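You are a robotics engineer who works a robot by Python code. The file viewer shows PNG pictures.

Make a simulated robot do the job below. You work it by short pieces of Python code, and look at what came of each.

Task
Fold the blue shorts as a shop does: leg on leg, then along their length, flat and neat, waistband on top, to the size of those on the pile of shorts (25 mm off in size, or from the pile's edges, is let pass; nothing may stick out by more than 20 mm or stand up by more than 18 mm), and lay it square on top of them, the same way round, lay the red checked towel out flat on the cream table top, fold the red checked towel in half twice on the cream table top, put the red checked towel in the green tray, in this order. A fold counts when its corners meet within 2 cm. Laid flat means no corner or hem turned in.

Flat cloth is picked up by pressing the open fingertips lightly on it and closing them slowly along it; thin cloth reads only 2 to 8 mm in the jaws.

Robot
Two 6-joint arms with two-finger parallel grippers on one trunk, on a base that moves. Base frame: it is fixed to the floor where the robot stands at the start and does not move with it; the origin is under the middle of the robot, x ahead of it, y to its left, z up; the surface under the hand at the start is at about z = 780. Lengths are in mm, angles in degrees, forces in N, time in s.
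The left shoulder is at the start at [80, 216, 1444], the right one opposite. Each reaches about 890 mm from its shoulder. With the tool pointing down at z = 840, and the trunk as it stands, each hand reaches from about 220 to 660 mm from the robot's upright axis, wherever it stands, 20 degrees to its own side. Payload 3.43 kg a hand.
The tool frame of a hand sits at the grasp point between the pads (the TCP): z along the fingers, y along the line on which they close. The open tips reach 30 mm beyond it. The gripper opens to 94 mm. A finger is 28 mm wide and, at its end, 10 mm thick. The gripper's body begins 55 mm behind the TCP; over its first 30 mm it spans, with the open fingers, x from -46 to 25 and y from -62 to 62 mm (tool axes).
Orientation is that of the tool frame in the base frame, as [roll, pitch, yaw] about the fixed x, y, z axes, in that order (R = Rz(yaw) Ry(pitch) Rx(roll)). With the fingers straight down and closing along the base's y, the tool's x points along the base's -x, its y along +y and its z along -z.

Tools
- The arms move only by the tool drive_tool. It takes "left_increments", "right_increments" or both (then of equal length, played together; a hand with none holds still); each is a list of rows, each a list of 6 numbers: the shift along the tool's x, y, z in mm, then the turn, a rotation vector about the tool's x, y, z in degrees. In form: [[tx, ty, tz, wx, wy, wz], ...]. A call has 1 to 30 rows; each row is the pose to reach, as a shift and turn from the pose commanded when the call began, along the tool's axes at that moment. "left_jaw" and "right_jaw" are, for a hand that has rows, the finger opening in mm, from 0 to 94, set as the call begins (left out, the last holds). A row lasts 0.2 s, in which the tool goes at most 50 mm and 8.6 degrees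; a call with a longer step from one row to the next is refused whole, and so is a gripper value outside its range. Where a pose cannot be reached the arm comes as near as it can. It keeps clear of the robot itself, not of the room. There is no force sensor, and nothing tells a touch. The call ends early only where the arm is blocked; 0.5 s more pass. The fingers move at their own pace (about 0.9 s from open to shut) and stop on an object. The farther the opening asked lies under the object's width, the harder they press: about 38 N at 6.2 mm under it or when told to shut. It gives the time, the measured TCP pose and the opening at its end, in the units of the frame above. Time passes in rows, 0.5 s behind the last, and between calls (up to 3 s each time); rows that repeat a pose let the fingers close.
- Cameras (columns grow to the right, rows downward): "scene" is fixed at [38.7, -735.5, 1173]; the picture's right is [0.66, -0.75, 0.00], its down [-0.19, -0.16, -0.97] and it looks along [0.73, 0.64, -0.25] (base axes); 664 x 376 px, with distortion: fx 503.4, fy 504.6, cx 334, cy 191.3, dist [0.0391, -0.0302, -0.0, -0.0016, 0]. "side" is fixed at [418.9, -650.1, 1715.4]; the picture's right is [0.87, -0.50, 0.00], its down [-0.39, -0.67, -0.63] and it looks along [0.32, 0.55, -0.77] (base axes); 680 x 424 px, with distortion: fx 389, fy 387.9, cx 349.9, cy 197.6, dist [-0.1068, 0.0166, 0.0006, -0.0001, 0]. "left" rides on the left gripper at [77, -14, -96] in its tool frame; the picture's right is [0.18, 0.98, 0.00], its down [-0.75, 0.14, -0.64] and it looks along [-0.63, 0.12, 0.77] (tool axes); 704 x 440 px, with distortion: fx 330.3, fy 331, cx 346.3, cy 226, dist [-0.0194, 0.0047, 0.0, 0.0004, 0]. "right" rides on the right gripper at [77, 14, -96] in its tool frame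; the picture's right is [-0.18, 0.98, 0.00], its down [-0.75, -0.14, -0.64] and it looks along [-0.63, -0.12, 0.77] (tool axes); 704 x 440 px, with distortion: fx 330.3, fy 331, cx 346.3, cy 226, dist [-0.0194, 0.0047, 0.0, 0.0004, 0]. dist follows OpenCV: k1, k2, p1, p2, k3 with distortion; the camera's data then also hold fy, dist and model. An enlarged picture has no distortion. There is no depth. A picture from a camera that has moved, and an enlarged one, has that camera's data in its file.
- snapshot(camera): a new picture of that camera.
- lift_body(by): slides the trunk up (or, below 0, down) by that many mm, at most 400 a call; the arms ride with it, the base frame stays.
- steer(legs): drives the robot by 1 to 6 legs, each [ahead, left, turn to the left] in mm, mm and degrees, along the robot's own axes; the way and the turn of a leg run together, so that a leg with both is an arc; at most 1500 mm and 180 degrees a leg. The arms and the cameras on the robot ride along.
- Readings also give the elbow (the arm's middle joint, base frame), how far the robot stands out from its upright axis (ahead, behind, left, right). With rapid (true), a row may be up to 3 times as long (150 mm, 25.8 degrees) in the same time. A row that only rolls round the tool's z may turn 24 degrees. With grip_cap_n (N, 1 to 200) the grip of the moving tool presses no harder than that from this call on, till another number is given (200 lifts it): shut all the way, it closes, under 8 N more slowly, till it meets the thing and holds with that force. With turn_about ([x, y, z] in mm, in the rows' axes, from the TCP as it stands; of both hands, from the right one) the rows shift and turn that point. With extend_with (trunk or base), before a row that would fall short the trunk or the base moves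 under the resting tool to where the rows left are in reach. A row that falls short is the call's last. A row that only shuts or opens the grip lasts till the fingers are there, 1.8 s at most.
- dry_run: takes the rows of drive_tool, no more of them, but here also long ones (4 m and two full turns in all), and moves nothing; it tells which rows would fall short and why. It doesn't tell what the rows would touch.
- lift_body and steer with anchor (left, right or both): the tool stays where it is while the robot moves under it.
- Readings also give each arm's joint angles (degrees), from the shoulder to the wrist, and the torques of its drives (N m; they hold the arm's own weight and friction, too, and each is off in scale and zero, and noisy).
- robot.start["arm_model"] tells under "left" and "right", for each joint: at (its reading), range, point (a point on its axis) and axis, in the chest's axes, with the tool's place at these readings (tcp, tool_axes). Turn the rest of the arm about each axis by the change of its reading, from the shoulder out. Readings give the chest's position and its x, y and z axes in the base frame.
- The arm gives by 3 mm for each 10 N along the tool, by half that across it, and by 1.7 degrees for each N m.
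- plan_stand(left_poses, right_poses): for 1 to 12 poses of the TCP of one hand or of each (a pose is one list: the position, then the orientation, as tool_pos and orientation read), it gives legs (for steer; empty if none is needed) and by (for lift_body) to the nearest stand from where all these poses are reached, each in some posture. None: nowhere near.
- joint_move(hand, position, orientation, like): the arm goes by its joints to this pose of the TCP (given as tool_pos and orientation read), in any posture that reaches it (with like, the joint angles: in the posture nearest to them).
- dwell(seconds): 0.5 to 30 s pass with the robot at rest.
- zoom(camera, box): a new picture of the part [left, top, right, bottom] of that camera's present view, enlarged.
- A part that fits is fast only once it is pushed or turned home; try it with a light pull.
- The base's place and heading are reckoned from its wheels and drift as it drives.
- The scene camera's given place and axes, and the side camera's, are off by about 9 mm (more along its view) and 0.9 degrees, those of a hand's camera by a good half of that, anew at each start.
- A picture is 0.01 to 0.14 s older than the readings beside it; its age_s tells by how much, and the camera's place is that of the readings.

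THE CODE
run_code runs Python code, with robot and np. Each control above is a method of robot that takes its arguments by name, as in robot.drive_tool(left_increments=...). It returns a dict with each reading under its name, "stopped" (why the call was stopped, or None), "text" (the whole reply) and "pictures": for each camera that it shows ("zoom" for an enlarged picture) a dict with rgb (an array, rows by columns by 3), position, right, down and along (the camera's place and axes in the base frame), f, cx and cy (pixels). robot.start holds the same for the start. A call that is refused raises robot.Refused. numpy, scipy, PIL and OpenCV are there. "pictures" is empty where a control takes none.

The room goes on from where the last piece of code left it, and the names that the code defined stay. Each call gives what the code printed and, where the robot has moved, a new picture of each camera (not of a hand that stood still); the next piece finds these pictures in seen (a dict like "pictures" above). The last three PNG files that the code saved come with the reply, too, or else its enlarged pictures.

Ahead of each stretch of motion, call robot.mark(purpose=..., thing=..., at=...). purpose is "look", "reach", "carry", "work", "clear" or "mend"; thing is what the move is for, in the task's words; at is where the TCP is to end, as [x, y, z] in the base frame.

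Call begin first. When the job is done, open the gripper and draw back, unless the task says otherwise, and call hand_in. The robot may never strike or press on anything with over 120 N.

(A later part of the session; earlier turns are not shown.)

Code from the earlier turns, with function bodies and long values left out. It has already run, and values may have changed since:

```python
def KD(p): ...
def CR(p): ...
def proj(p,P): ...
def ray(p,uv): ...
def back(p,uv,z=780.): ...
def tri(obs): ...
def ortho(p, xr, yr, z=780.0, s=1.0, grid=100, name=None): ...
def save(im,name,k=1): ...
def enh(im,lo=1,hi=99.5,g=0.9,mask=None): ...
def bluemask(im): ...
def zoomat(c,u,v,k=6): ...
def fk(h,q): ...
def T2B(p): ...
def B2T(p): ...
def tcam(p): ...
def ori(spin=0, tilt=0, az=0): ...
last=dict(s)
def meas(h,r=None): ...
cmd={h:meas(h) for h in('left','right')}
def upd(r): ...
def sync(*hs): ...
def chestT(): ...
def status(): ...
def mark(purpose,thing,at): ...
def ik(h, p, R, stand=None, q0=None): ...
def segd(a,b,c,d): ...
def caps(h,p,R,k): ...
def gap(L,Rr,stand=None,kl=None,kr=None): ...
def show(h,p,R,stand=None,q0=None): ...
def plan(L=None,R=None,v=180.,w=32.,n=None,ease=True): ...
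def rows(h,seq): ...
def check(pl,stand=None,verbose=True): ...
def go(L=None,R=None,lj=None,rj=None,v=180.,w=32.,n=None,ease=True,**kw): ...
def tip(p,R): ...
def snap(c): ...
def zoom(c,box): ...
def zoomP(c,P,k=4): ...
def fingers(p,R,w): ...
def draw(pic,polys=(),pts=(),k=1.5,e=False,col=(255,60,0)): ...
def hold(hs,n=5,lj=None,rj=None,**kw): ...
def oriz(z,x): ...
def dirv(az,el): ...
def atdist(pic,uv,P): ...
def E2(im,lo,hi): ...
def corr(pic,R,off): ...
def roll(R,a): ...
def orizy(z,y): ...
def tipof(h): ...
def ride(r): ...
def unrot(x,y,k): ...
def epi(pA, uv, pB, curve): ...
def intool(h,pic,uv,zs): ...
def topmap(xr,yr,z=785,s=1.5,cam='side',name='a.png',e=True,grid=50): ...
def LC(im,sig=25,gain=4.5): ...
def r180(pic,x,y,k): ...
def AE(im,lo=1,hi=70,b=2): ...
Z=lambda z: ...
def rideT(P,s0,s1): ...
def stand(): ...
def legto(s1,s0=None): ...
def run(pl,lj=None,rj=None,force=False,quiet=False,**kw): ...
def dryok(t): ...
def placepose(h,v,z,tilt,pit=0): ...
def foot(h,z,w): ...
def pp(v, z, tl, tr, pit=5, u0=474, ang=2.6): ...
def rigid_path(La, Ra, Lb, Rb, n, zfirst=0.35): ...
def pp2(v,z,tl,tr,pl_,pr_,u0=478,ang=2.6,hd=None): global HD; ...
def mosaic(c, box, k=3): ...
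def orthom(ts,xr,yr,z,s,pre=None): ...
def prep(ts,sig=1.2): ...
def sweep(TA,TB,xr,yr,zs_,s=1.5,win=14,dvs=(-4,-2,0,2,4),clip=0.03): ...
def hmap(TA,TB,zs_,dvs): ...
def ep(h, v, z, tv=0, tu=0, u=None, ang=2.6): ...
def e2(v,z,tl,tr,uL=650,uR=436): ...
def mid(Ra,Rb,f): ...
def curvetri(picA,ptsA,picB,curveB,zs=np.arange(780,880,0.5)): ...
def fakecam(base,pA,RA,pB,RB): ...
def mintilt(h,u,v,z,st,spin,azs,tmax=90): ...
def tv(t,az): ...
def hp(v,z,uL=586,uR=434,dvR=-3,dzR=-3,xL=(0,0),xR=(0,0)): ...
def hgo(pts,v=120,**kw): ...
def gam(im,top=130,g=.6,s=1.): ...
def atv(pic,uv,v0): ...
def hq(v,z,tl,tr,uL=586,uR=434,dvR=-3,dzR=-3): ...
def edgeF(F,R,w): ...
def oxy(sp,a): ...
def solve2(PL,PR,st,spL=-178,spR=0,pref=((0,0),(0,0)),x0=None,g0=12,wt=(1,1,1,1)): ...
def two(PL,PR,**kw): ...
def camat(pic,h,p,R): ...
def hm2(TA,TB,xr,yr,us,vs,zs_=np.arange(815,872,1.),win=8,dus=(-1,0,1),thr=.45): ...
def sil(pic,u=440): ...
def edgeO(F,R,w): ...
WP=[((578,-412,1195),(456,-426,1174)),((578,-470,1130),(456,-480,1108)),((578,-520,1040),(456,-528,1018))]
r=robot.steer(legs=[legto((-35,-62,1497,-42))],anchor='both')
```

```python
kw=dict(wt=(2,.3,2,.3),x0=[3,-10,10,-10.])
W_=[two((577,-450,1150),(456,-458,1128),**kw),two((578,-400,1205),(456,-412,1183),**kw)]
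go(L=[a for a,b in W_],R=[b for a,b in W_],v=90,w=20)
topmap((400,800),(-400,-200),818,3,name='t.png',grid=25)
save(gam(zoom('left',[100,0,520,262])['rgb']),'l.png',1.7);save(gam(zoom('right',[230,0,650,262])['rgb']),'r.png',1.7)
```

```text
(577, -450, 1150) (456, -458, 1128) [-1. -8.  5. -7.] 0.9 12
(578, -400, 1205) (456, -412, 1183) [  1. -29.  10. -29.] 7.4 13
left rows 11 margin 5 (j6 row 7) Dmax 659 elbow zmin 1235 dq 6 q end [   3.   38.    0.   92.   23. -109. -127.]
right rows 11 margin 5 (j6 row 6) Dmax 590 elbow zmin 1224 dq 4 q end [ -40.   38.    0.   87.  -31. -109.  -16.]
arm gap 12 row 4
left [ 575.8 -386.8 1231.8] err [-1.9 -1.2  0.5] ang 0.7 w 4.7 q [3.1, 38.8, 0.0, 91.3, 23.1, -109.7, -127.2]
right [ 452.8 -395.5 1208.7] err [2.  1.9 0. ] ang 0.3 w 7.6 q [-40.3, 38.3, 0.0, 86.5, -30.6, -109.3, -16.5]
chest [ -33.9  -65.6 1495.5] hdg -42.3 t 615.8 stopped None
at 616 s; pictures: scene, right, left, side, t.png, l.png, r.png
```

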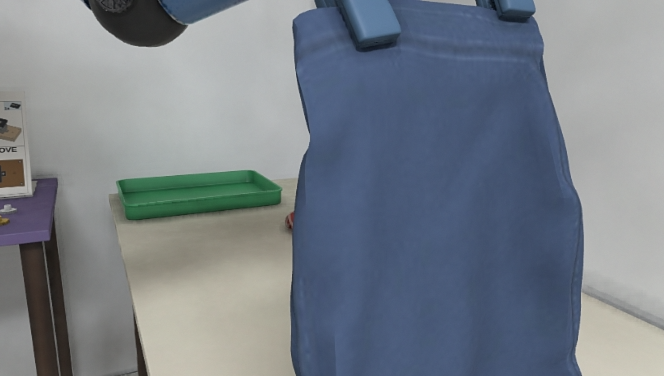

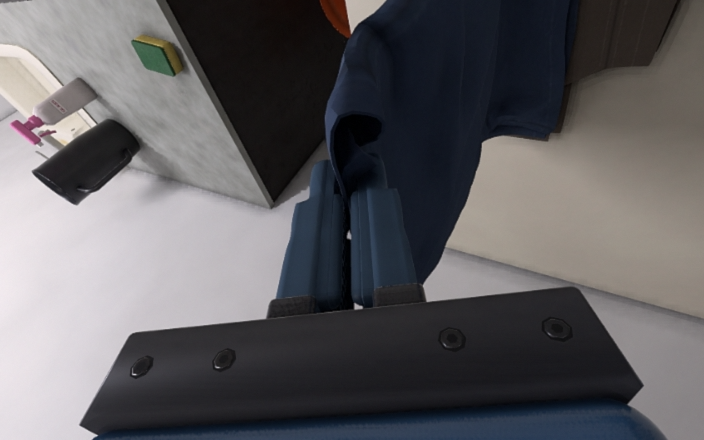

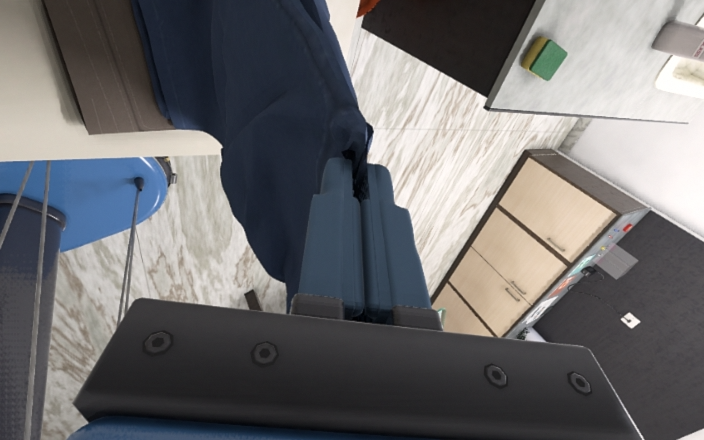

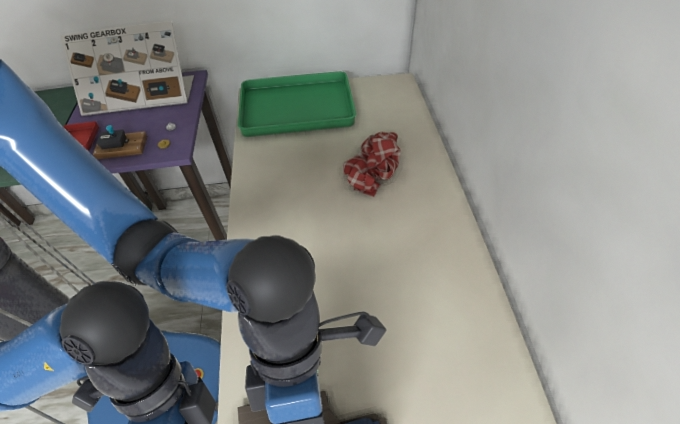

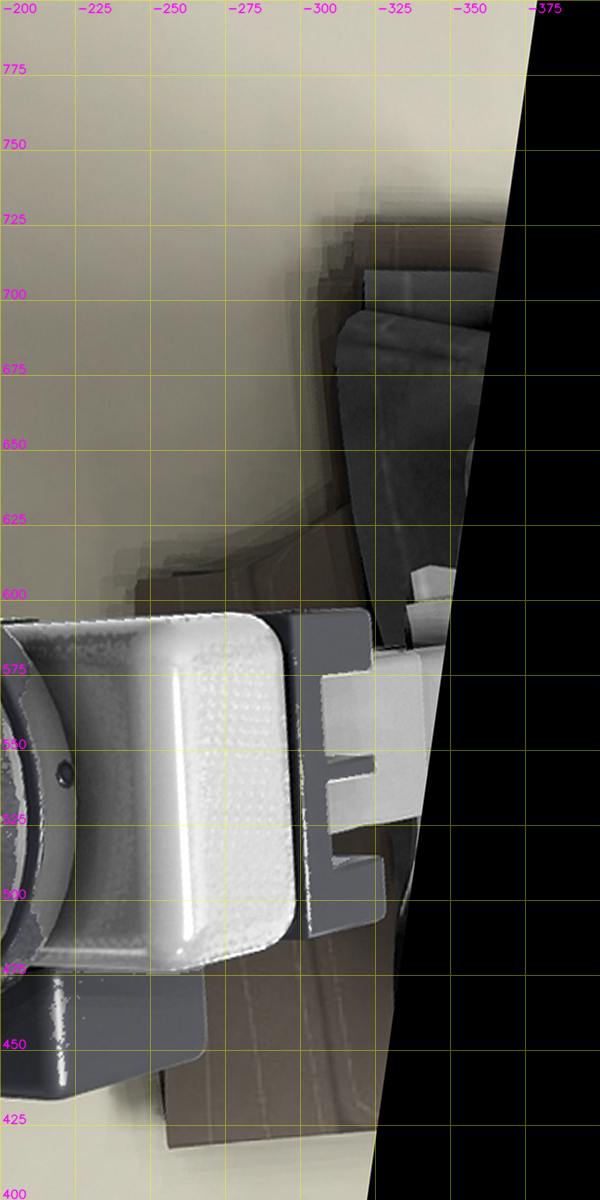

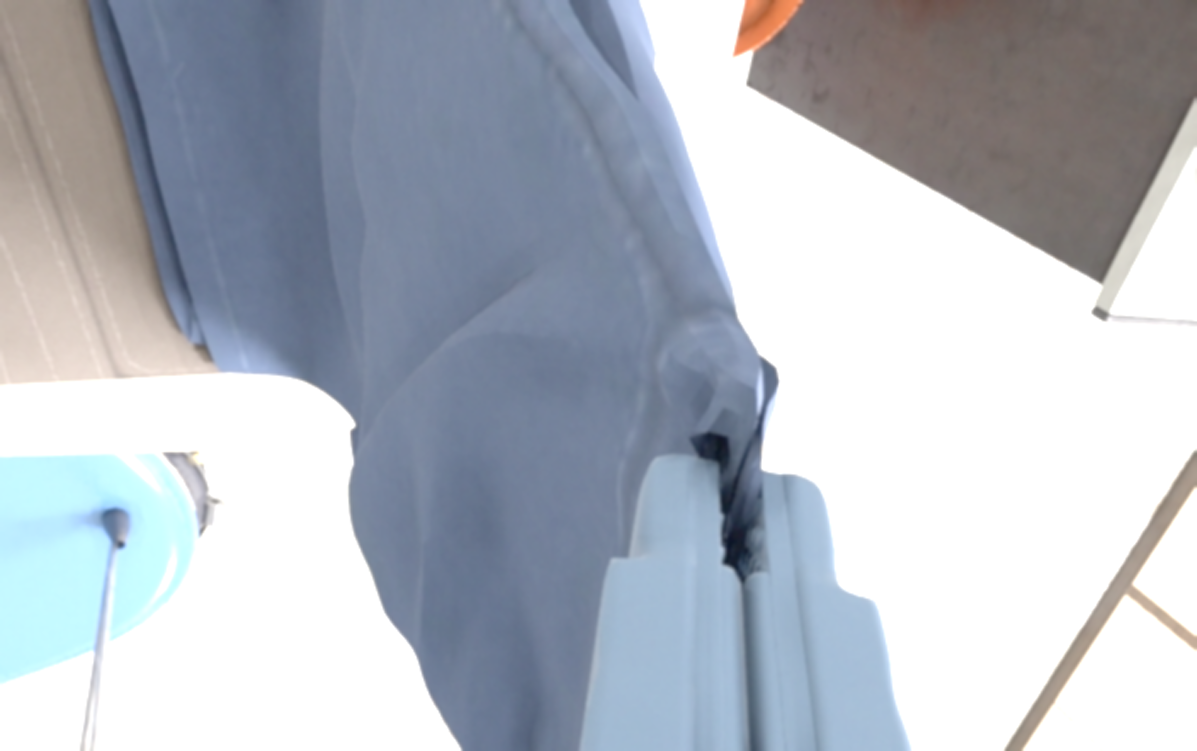

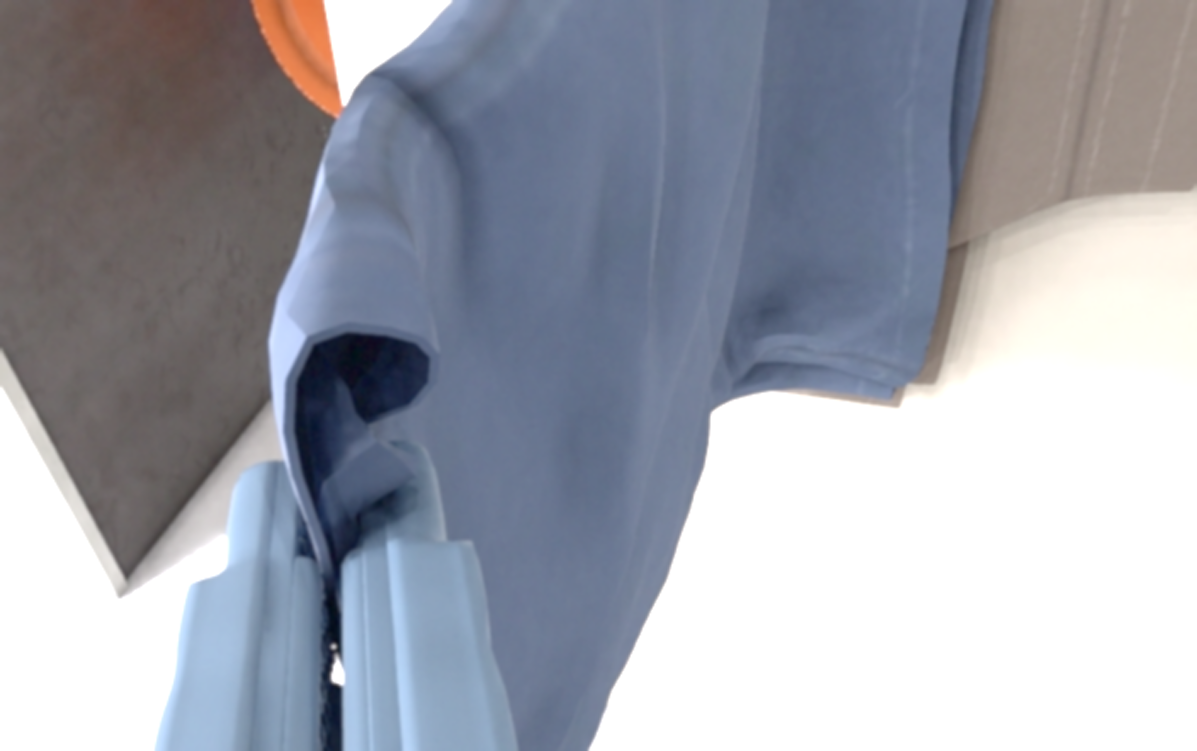

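```python
kw=dict(wt=(2,.3,2,.3),x0=[3,-30,15,-25.])
W_=[two((578,-372,1228),(456,-382,1208),**kw)]
go(L=[a for a,b in W_],R=[b for a,b in W_],v=60,w=20)
topmap((400,800),(-400,-200),818,3,name='t.png',grid=25)
zl=zoom('left',[60,0,340,175]);zr=zoom('right',[400,0,680,175])
save(gam(zl['rgb'],top=100),'l.png',1.5);save(gam(zr['rgb'],top=100),'r.png',1.5)
```

```text
(578, -372, 1228) (456, -382, 1208) [  1. -36.  12. -37.] 11.3 12
left rows 5 margin 6 (j6 row 2) Dmax 523 elbow zmin 1220 dq 2 q end [   8.   35.    0.  100.   31. -109. -127.]
right rows 5 margin 6 (j6 row 2) Dmax 546 elbow zmin 1233 dq 3 q end [ -46.   38.    0.   88.  -41. -109.  -16.]
arm gap 12 row 4
left [ 576.3 -353.9 1252.6] err [-1.3  0.4  0.4] ang 0.8 w 4.6 q [8.0, 35.3, 0.0, 99.7, 30.9, -109.9, -126.5]
right [ 449.9 -363.6 1231.8] err [-0.2  0.3  0.6] ang 0.3 w 7.6 q [-46.3, 38.1, 0.0, 88.1, -40.4, -109.2, -15.7]
chest [ -33.6  -65.1 1495.6] hdg -42.3 t 617.7 stopped None
at 618 s; pictures: scene, right, left, side, t.png, l.png, r.png
```

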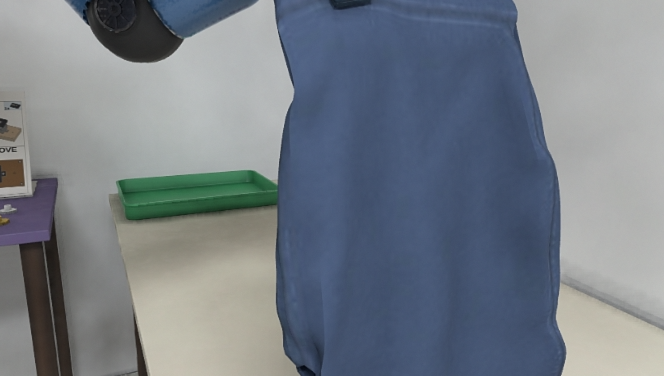

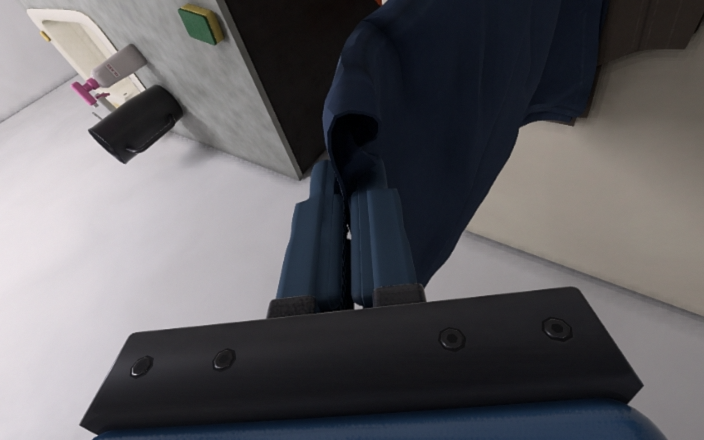

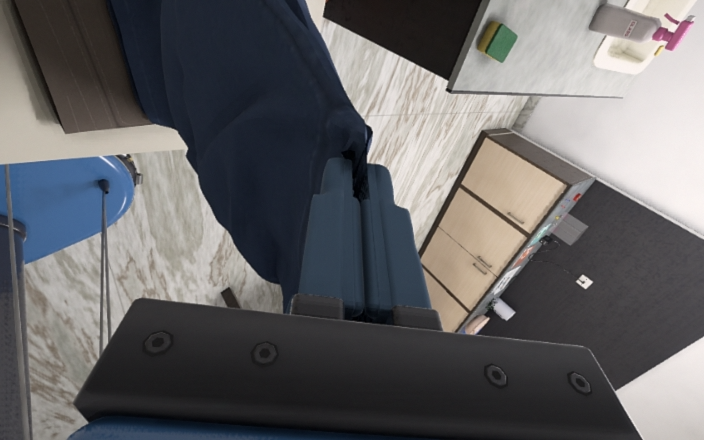

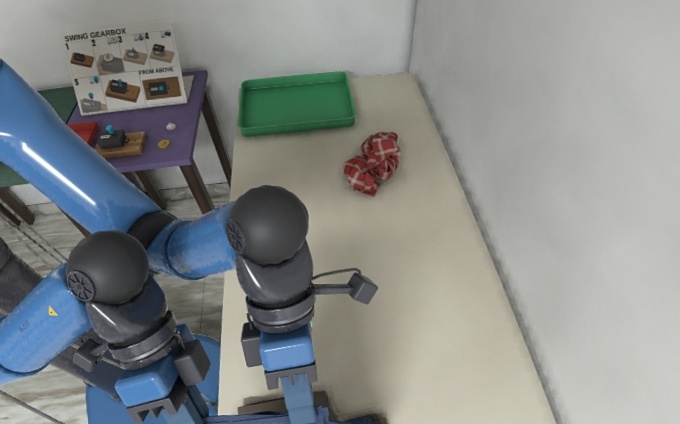

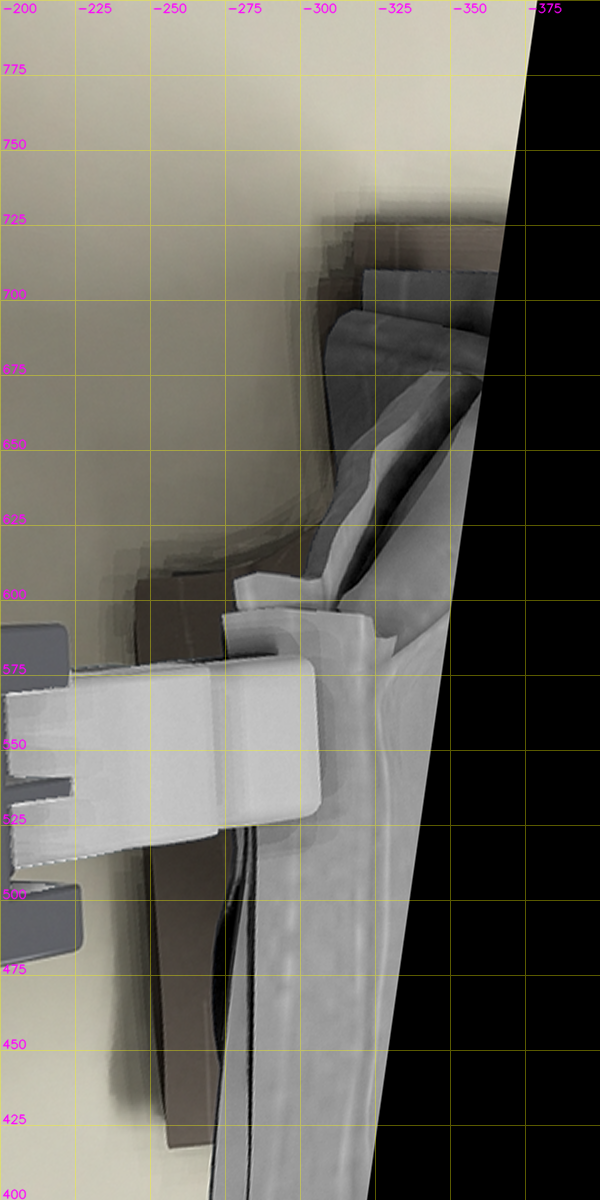

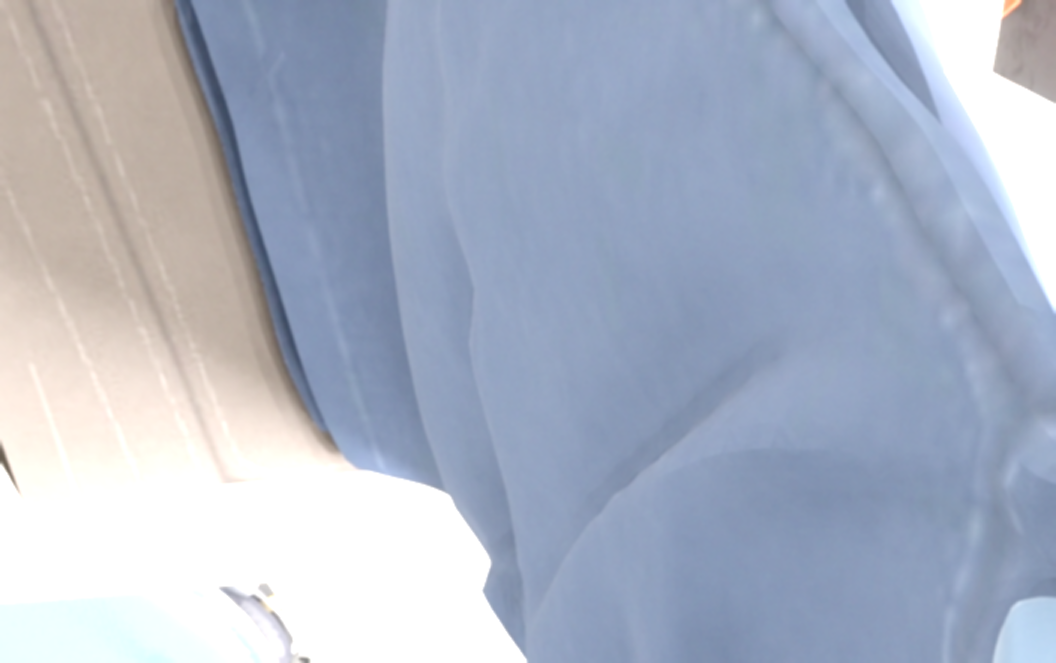

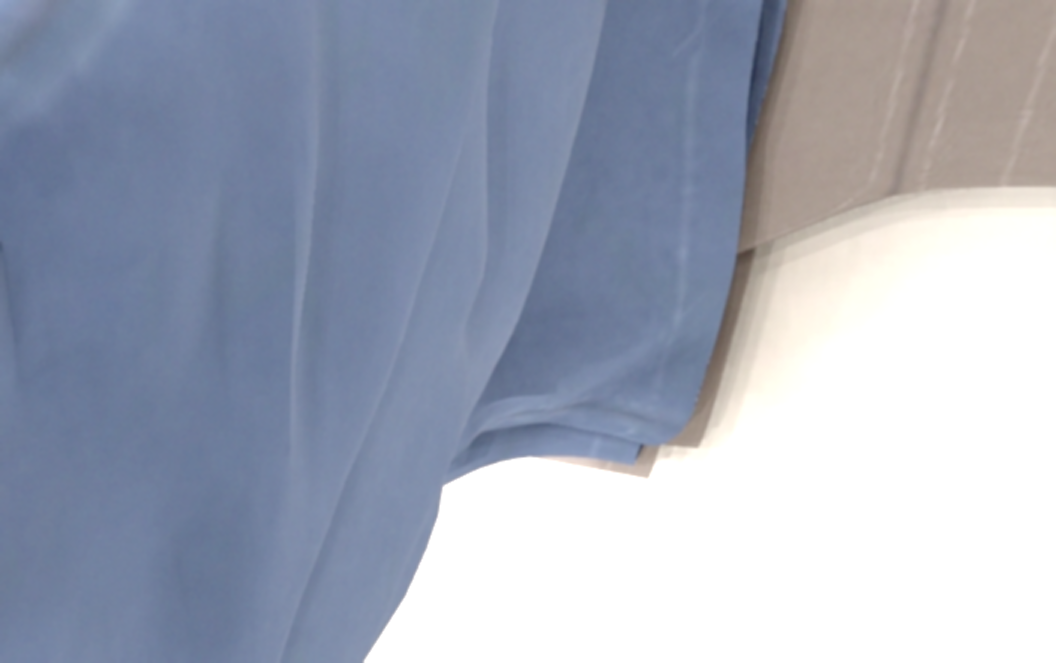

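```python
mark('work','blue shorts',[578,-535,1085])
kw=dict(wt=(2,.3,2,.3),x0=[3,-15,8,-15.])
W_=[two((578,-410,1195),(456,-420,1174),**kw),two((578,-470,1135),(456,-478,1112),**kw),two((578,-515,1085),(456,-522,1060),**kw),two((578,-535,1052),(456,-542,1026),**kw)]
go(L=[a for a,b in W_],R=[b for a,b in W_],v=90,w=22)
topmap((400,800),(-400,-200),818,3,name='t.png',grid=25)
pl_=snap('left');pr_=snap('right')
save(gam(pl_['rgb']),'l.png',2);save(gam(pr_['rgb']),'r.png',2)
```

```text
(578, -410, 1195) (456, -420, 1174) [  1. -25.  10. -26.] 6.0 12
(578, -470, 1135) (456, -478, 1112) [-0. -2.  0.  3.] 0.0 12
(578, -515, 1085) (456, -522, 1060) [ -0. -14.   0.   0.] 0.6 34
(578, -535, 1052) (456, -542, 1026) [  4. -20.   1.  -1.] 1.6 29
left rows 17 margin 6 (j6 row 1) Dmax 670 elbow zmin 1223 dq 9 q end [  -9.   54.    0.   36.   10.  -71. -128.]
right rows 17 margin 5 (j6 row 6) Dmax 670 elbow zmin 1233 dq 6 q end [-18.  53.   0.  36.   0. -87. -25.]
arm gap 11 row 8
left [ 576.  -524.6 1080.6] err [0.  0.1 0.5] ang 0.5 w 4.7 q [-9.3, 54.4, 0.0, 35.0, 10.0, -71.7, -128.2]
right [ 455.  -539.4 1056.9] err [-0.3  2.3  0.9] ang 0.3 w 7.0 q [-17.8, 52.6, 0.0, 36.3, -0.2, -87.5, -24.5]
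chest [ -33.8  -65.4 1495.6] hdg -42.3 t 622.4 stopped None
at 623 s; pictures: scene, right, left, side, t.png, l.png, r.png
```

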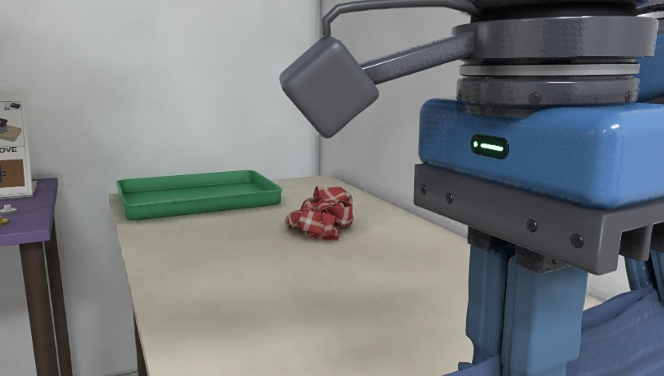

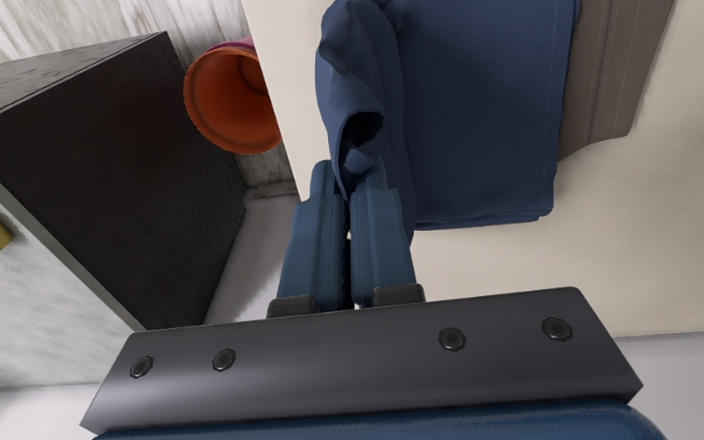

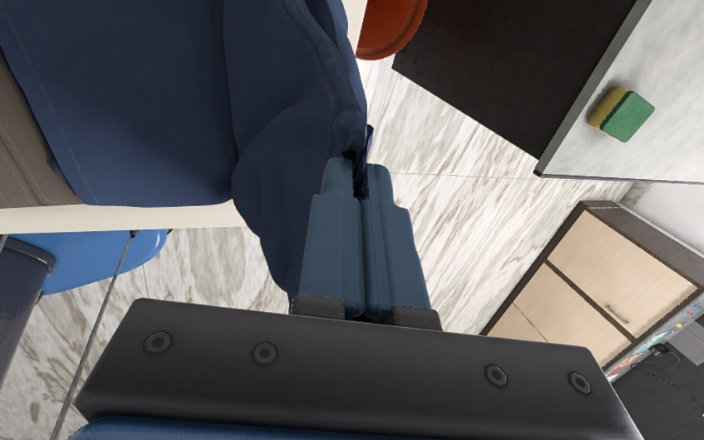

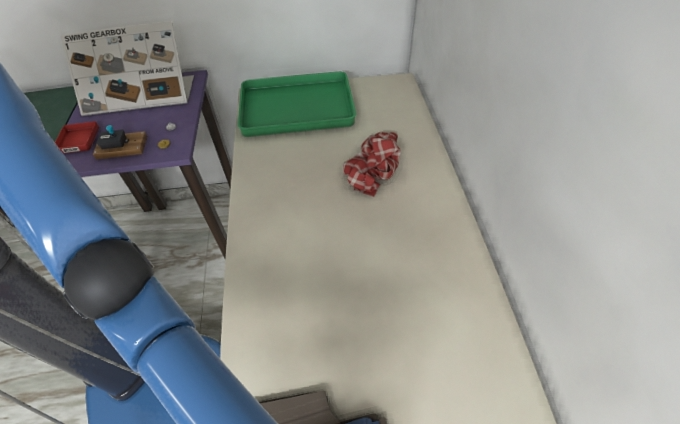

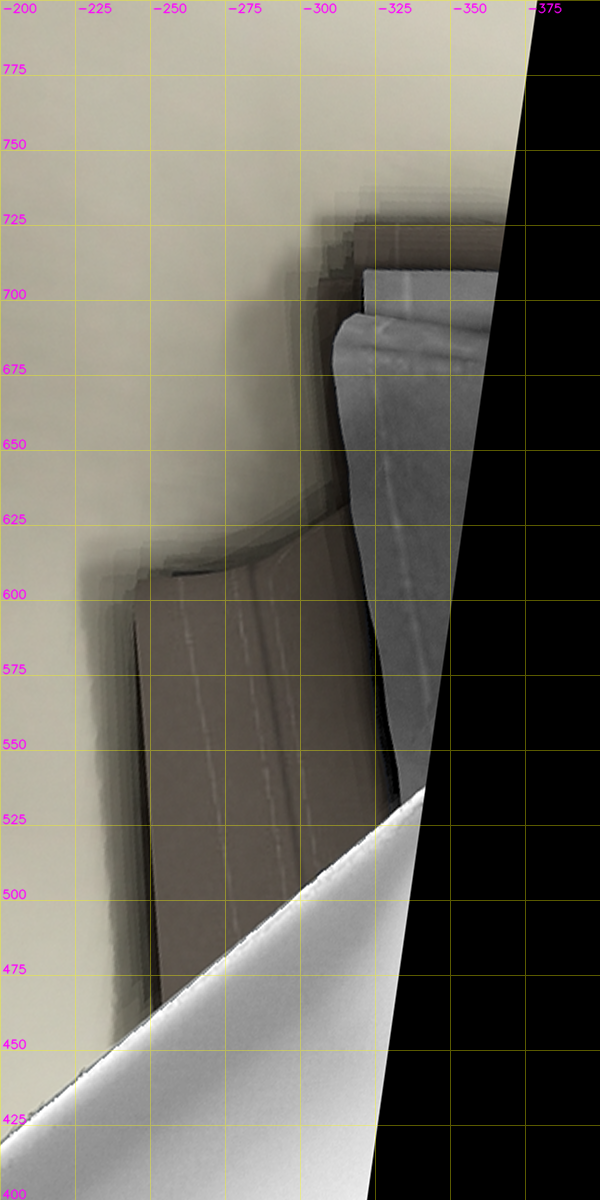

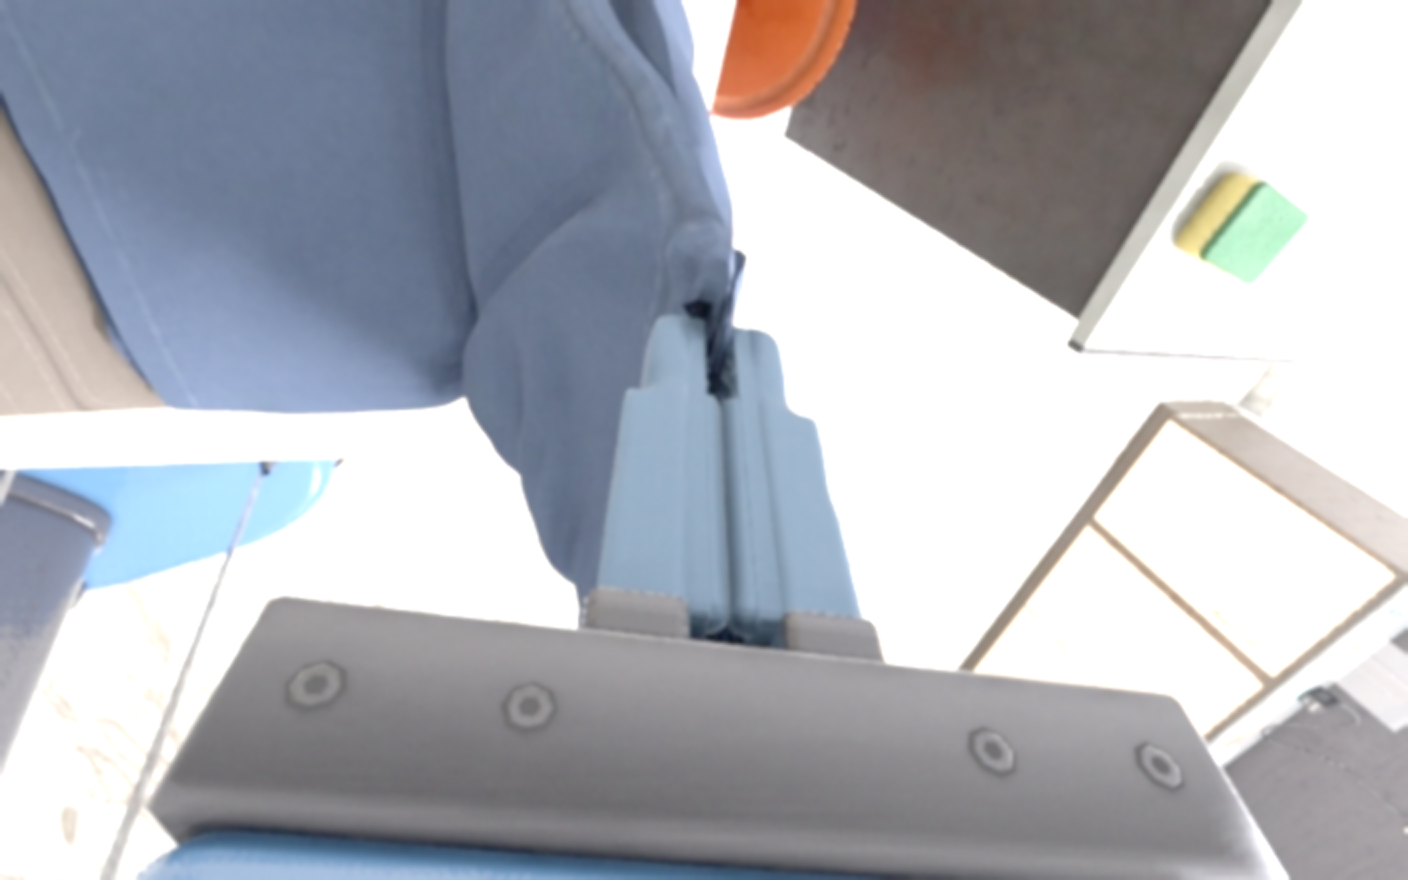

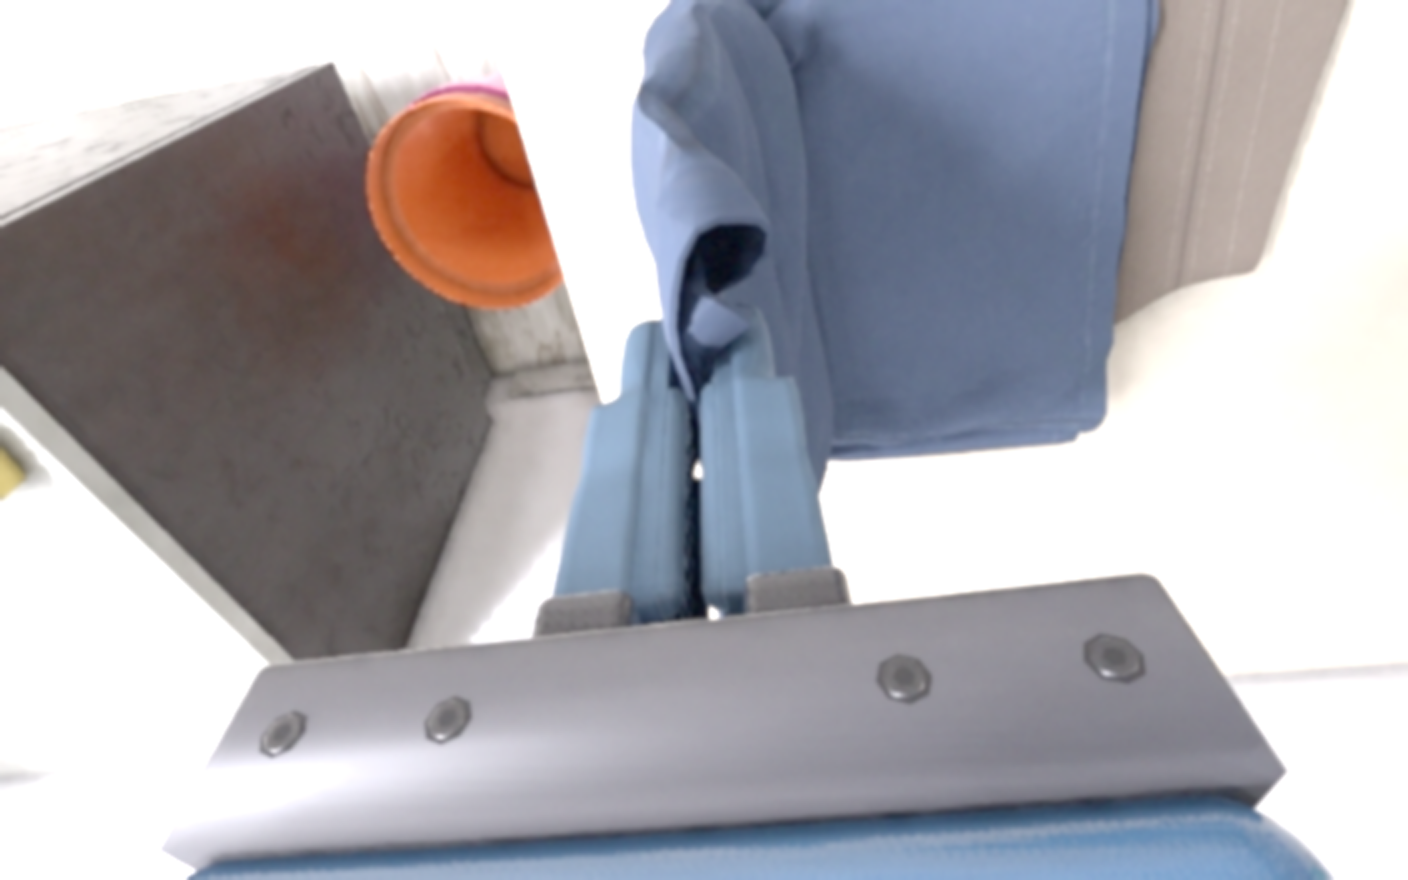

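```python
r=robot.lift_body(by=-70,anchor='both');upd(r);sync()
mark('work','blue shorts',[574,-250,875])
kw=dict(wt=(2,1,2,1),x0=[0,-15,3,-15.])
W_=[two((578,-470,1045),(456,-482,1018),pref=((0,-10),(0,-5)),**kw),two((577,-390,1015),(456,-408,990),pref=((0,-12),(0,-12)),**kw),two((576,-325,955),(455,-345,935),pref=((0,-20),(0,-20)),**kw),two((575,-280,895),(455,-300,883),pref=((0,-28),(0,-28)),**kw),two((574,-258,850),(455,-280,846),pref=((0,-33),(0,-33)),**kw)]
go(L=[a for a,b in W_],R=[b for a,b in W_],v=110,w=22)
pl_=snap('left');pr_=snap('right')
save(gam(pl_['rgb']),'l.png',2);save(gam(pr_['rgb']),'r.png',2)
topmap((380,760),(-380,-200),820,3,name='t.png',grid=25)
```

```text
(578, -470, 1045) (456, -482, 1018) [  0. -10.   0.  -5.] 0.0 13
(577, -390, 1015) (456, -408, 990) [ -1. -14.   1.  -9.] 0.2 12
(576, -325, 955) (455, -345, 935) [ -1. -23.   1. -15.] 0.4 12
(575, -280, 895) (455, -300, 883) [ -1. -33.   2. -21.] 0.9 12
(574, -258, 850) (455, -280, 846) [ -0. -33.   4. -20.] 2.1 13
left rows 18 margin 12 (j6 row 6) Dmax 650 elbow zmin 1084 dq 6 q end [  19.   14.    0.   76.   31.  -78. -158.]
right rows 18 margin 11 (j6 row 3) Dmax 670 elbow zmin 1163 dq 5 q end [-50.  41.   0.  36. -21. -76.  13.]
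arm gap 12 row 14
left [ 573.9 -240.1  875.1] err [-0.1  1.5 -0. ] ang 0.3 w 4.7 q [19.4, 13.7, 0.0, 76.2, 31.2, -77.8, -158.7]
right [ 452.9 -268.9  873.6] err [ 0.1  0.7 -0.5] ang 0.5 w 7.0 q [-50.1, 40.4, 0.0, 36.4, -20.9, -76.5, 13.0]
chest [ -34.7  -63.8 1427.2] hdg -42.3 t 628.5 stopped None
at 629 s; pictures: scene, right, left, side, l.png, r.png, t.png
```

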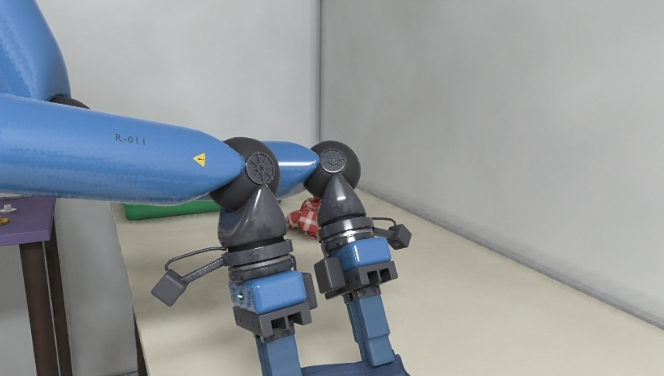

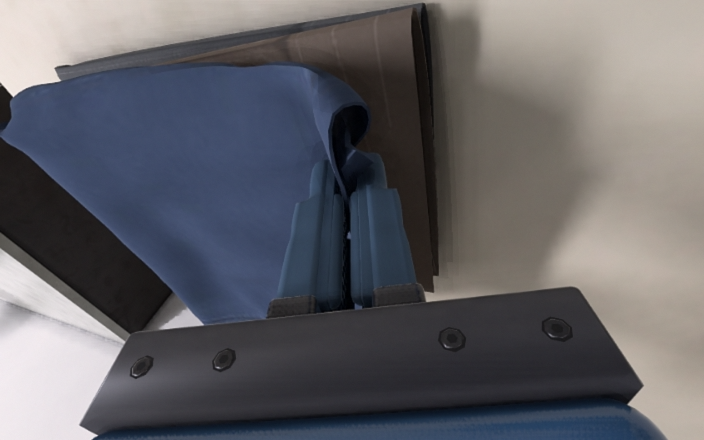

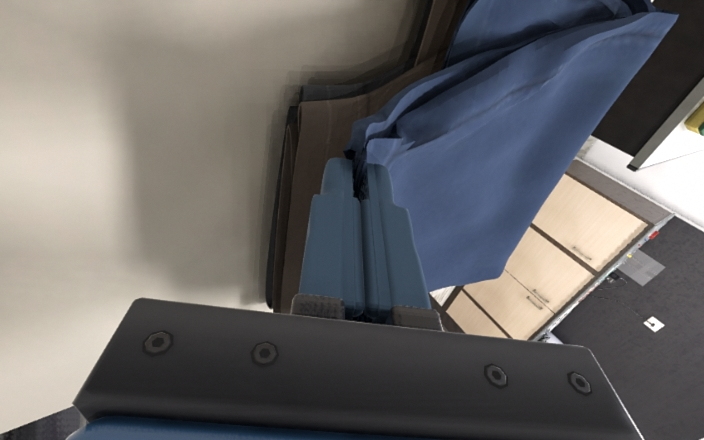

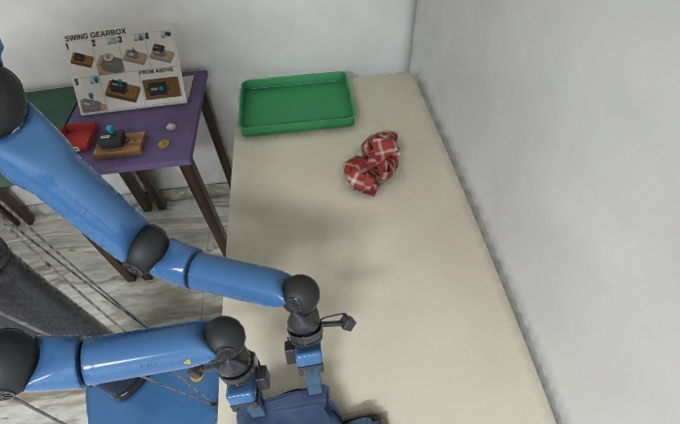

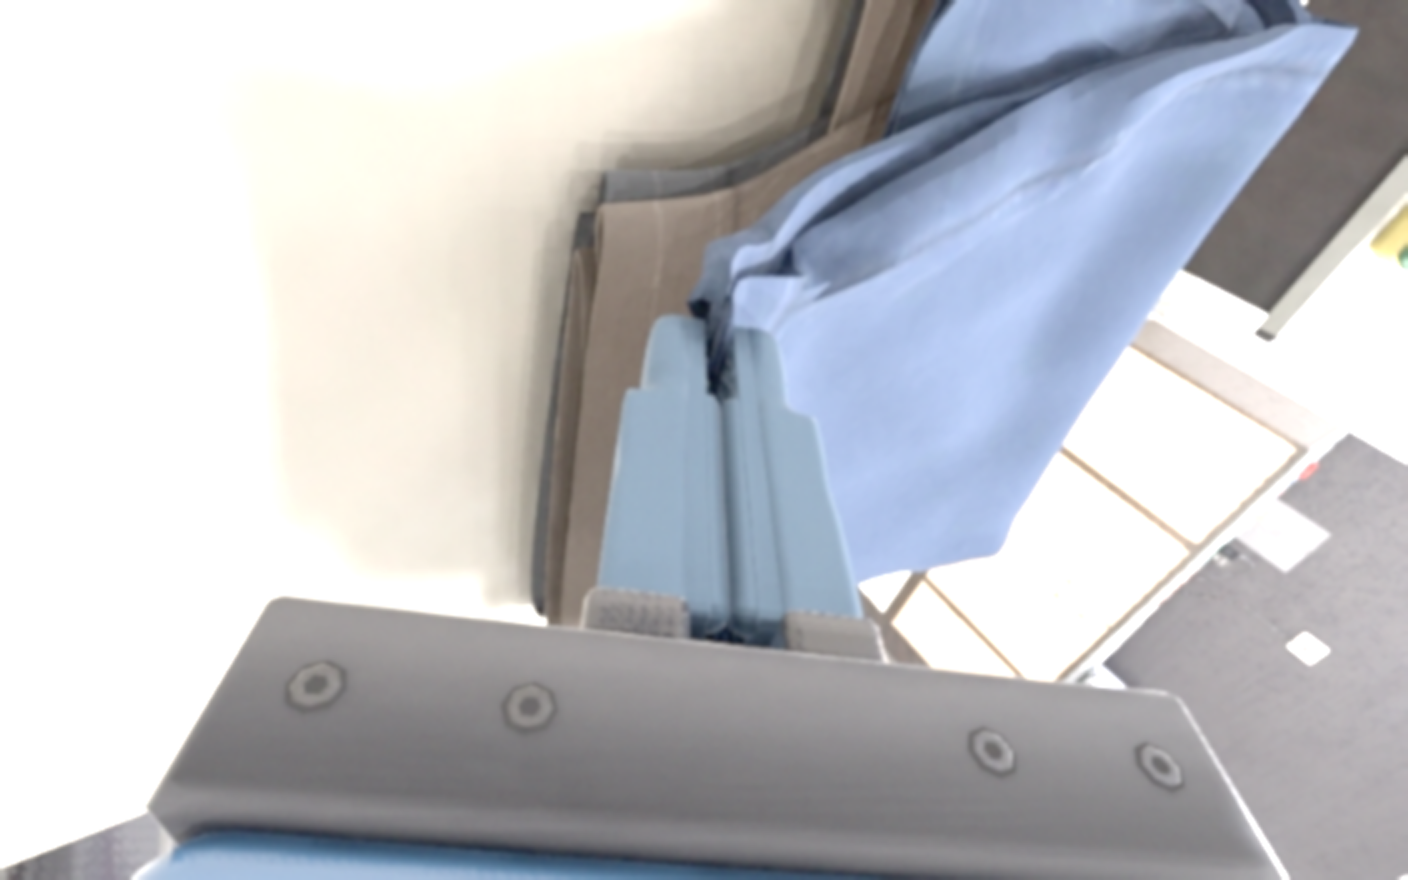

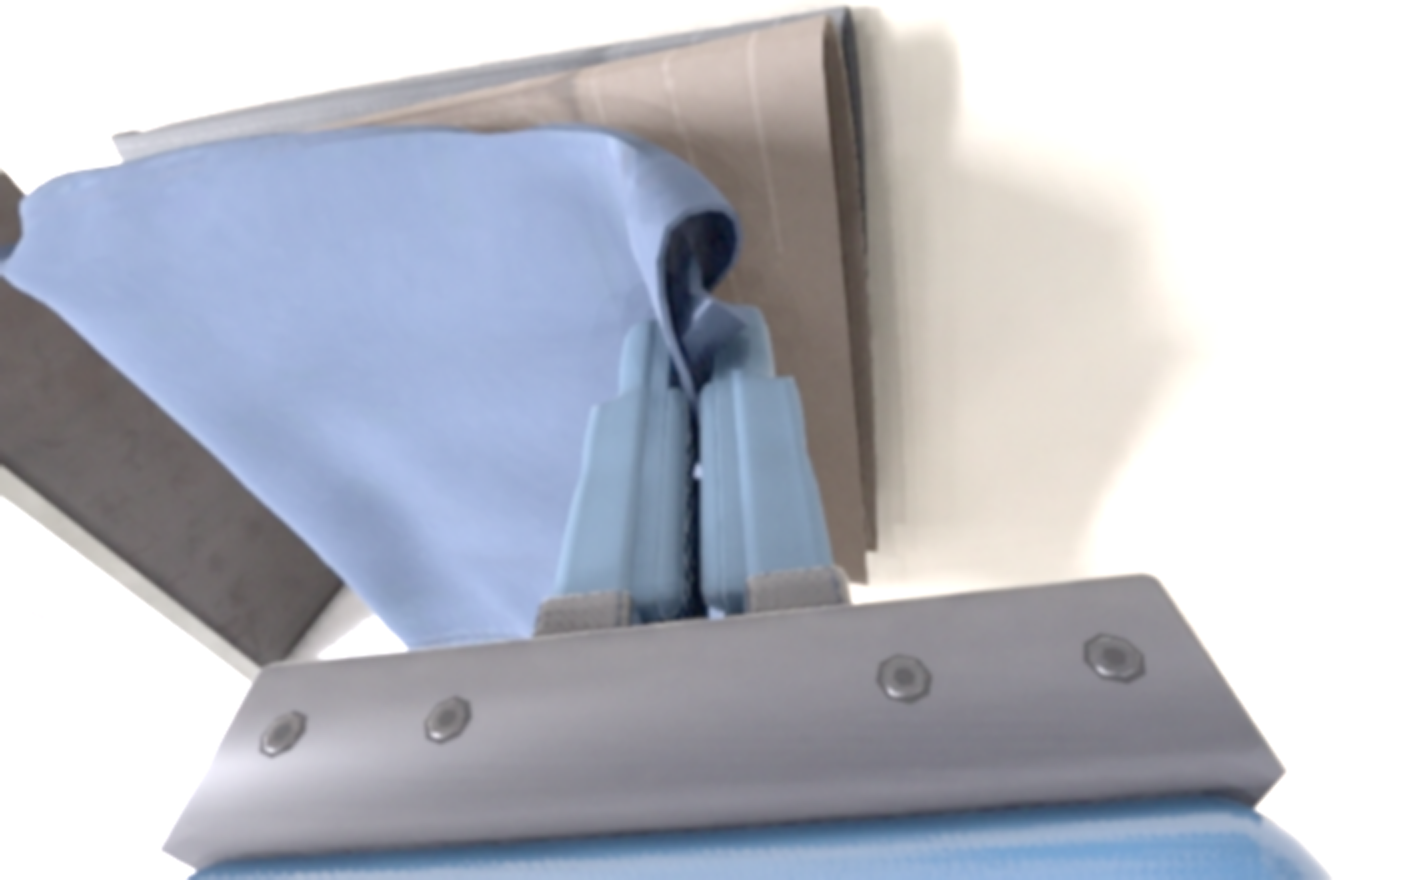

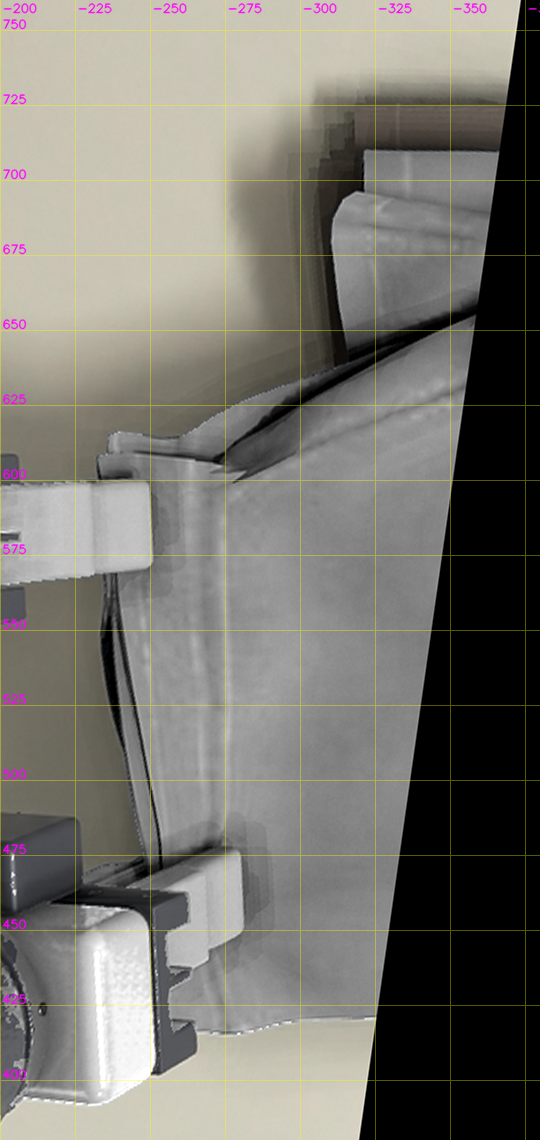

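```python
for nm,p,pts in(('L',pl_,[(1355,30),(1180,270),(1070,430),(1000,552),(603,207)]),('R',pr_,[(0,268),(22,205),(70,177),(200,440),(410,648),(115,135),(825,20),(868,582)])):
    print(nm,np.round(p['position']))
    for x in pts: print(nm,x,[np.round(back(p,np.array(x)/2,z)[:2]).tolist() for z in(800,811,825,835,845)])
```

```text
L [ 650. -175.  945.]
L (1355, 30) [[677.0, -688.0], [675.0, -649.0], [672.0, -600.0], [670.0, -564.0], [668.0, -529.0]]
L (1180, 270) [[539.0, -690.0], [548.0, -651.0], [558.0, -602.0], [566.0, -566.0], [574.0, -531.0]]
L (1070, 430) [[399.0, -708.0], [418.0, -667.0], [442.0, -616.0], [459.0, -579.0], [477.0, -542.0]]
L (1000, 552) [[221.0, -769.0], [254.0, -724.0], [295.0, -667.0], [325.0, -626.0], [354.0, -585.0]]
L (603, 207) [[586.0, -259.0], [591.0, -253.0], [597.0, -245.0], [602.0, -239.0], [606.0, -233.0]]
R [ 369. -226.  956.]
R (0, 268) [[454.0, -665.0], [448.0, -634.0], [440.0, -594.0], [435.0, -566.0], [429.0, -538.0]]
R (22, 205) [[425.0, -598.0], [421.0, -572.0], [416.0, -538.0], [412.0, -514.0], [409.0, -490.0]]
R (70, 177) [[416.0, -549.0], [413.0, -526.0], [409.0, -497.0], [406.0, -477.0], [403.0, -456.0]]
R (200, 440) [[567.0, -635.0], [553.0, -606.0], [535.0, -570.0], [523.0, -543.0], [510.0, -517.0]]
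R (410, 648) [[804.0, -625.0], [773.0, -597.0], [734.0, -561.0], [706.0, -535.0], [678.0, -510.0]]
R (115, 135) [[405.0, -504.0], [402.0, -485.0], [399.0, -460.0], [397.0, -442.0], [394.0, -424.0]]
R (825, 20) [[403.0, -258.0], [400.0, -256.0], [397.0, -253.0], [395.0, -251.0], [393.0, -249.0]]
R (868, 582) [[602.0, -253.0], [585.0, -252.0], [564.0, -249.0], [549.0, -247.0], [534.0, -246.0]]
at 629 s; pictures: none, as the robot has not moved
```

```python
RL=cmd['left'][1];RR=cmd['right'][1]
go(L=[tip([574,-254,838],RL),tip([574,-256,829],RL)],R=[tip([455,-275,836],RR),tip([455,-277,828],RR)],v=45,quiet=True)
mark('clear','blue shorts',[590,-215,925])
go(L=[tip([574,-252,832],RL),tip([574,-244,839],RL)],R=[tip([455,-272,831],RR),tip([455,-264,838],RR)],lj=40,rj=44,n=4,quiet=True)
go(L=[tip([578,-225,860],oxy(-178,[0,-28])),tip([600,-240,900],oxy(-178,[0,-10]))],R=[tip([452,-252,860],oxy(0,[5,-12])),tip([445,-290,898],oxy(0,[5,-3]))],v=90,w=25)
pl_=snap('left');pr_=snap('right')
save(gam(pl_['rgb']),'l.png',2);save(gam(pr_['rgb']),'r.png',2)
topmap((380,760),(-380,-200),820,3,name='t.png',grid=25)
```

```text
Traceback (most recent call last):
  File "code302", line 2, in <module>
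    go(L=[tip([574,-254,838],RL),tip([574,-256,829],RL)],R=[tip([455,-275,836],RR),tip([455,-277,828],RR)],v=45,quiet=True)
    ~~^^^^^^^^^^^^^^^^^^^^^^^^^^^^^^^^^^^^^^^^^^^^^^^^^^^^^^^^^^^^^^^^^^^^^^^^^^^^^^^^^^^^^^^^^^^^^^^^^^^^^^^^^^^^^^^^^^^^^
  File "code10", line 106, in go
    return run(plan(L,R,v,w,n,ease),lj,rj,**kw)
  File "code121", line 3, in run
    if not ok and not force: raise RuntimeError('plan fails check')
                             ^^^^^^^^^^^^^^^^^^^^^^^^^^^^^^^^^^^^^^
RuntimeError: plan fails check
at 629 s; pictures: none, as the robot has not moved
```

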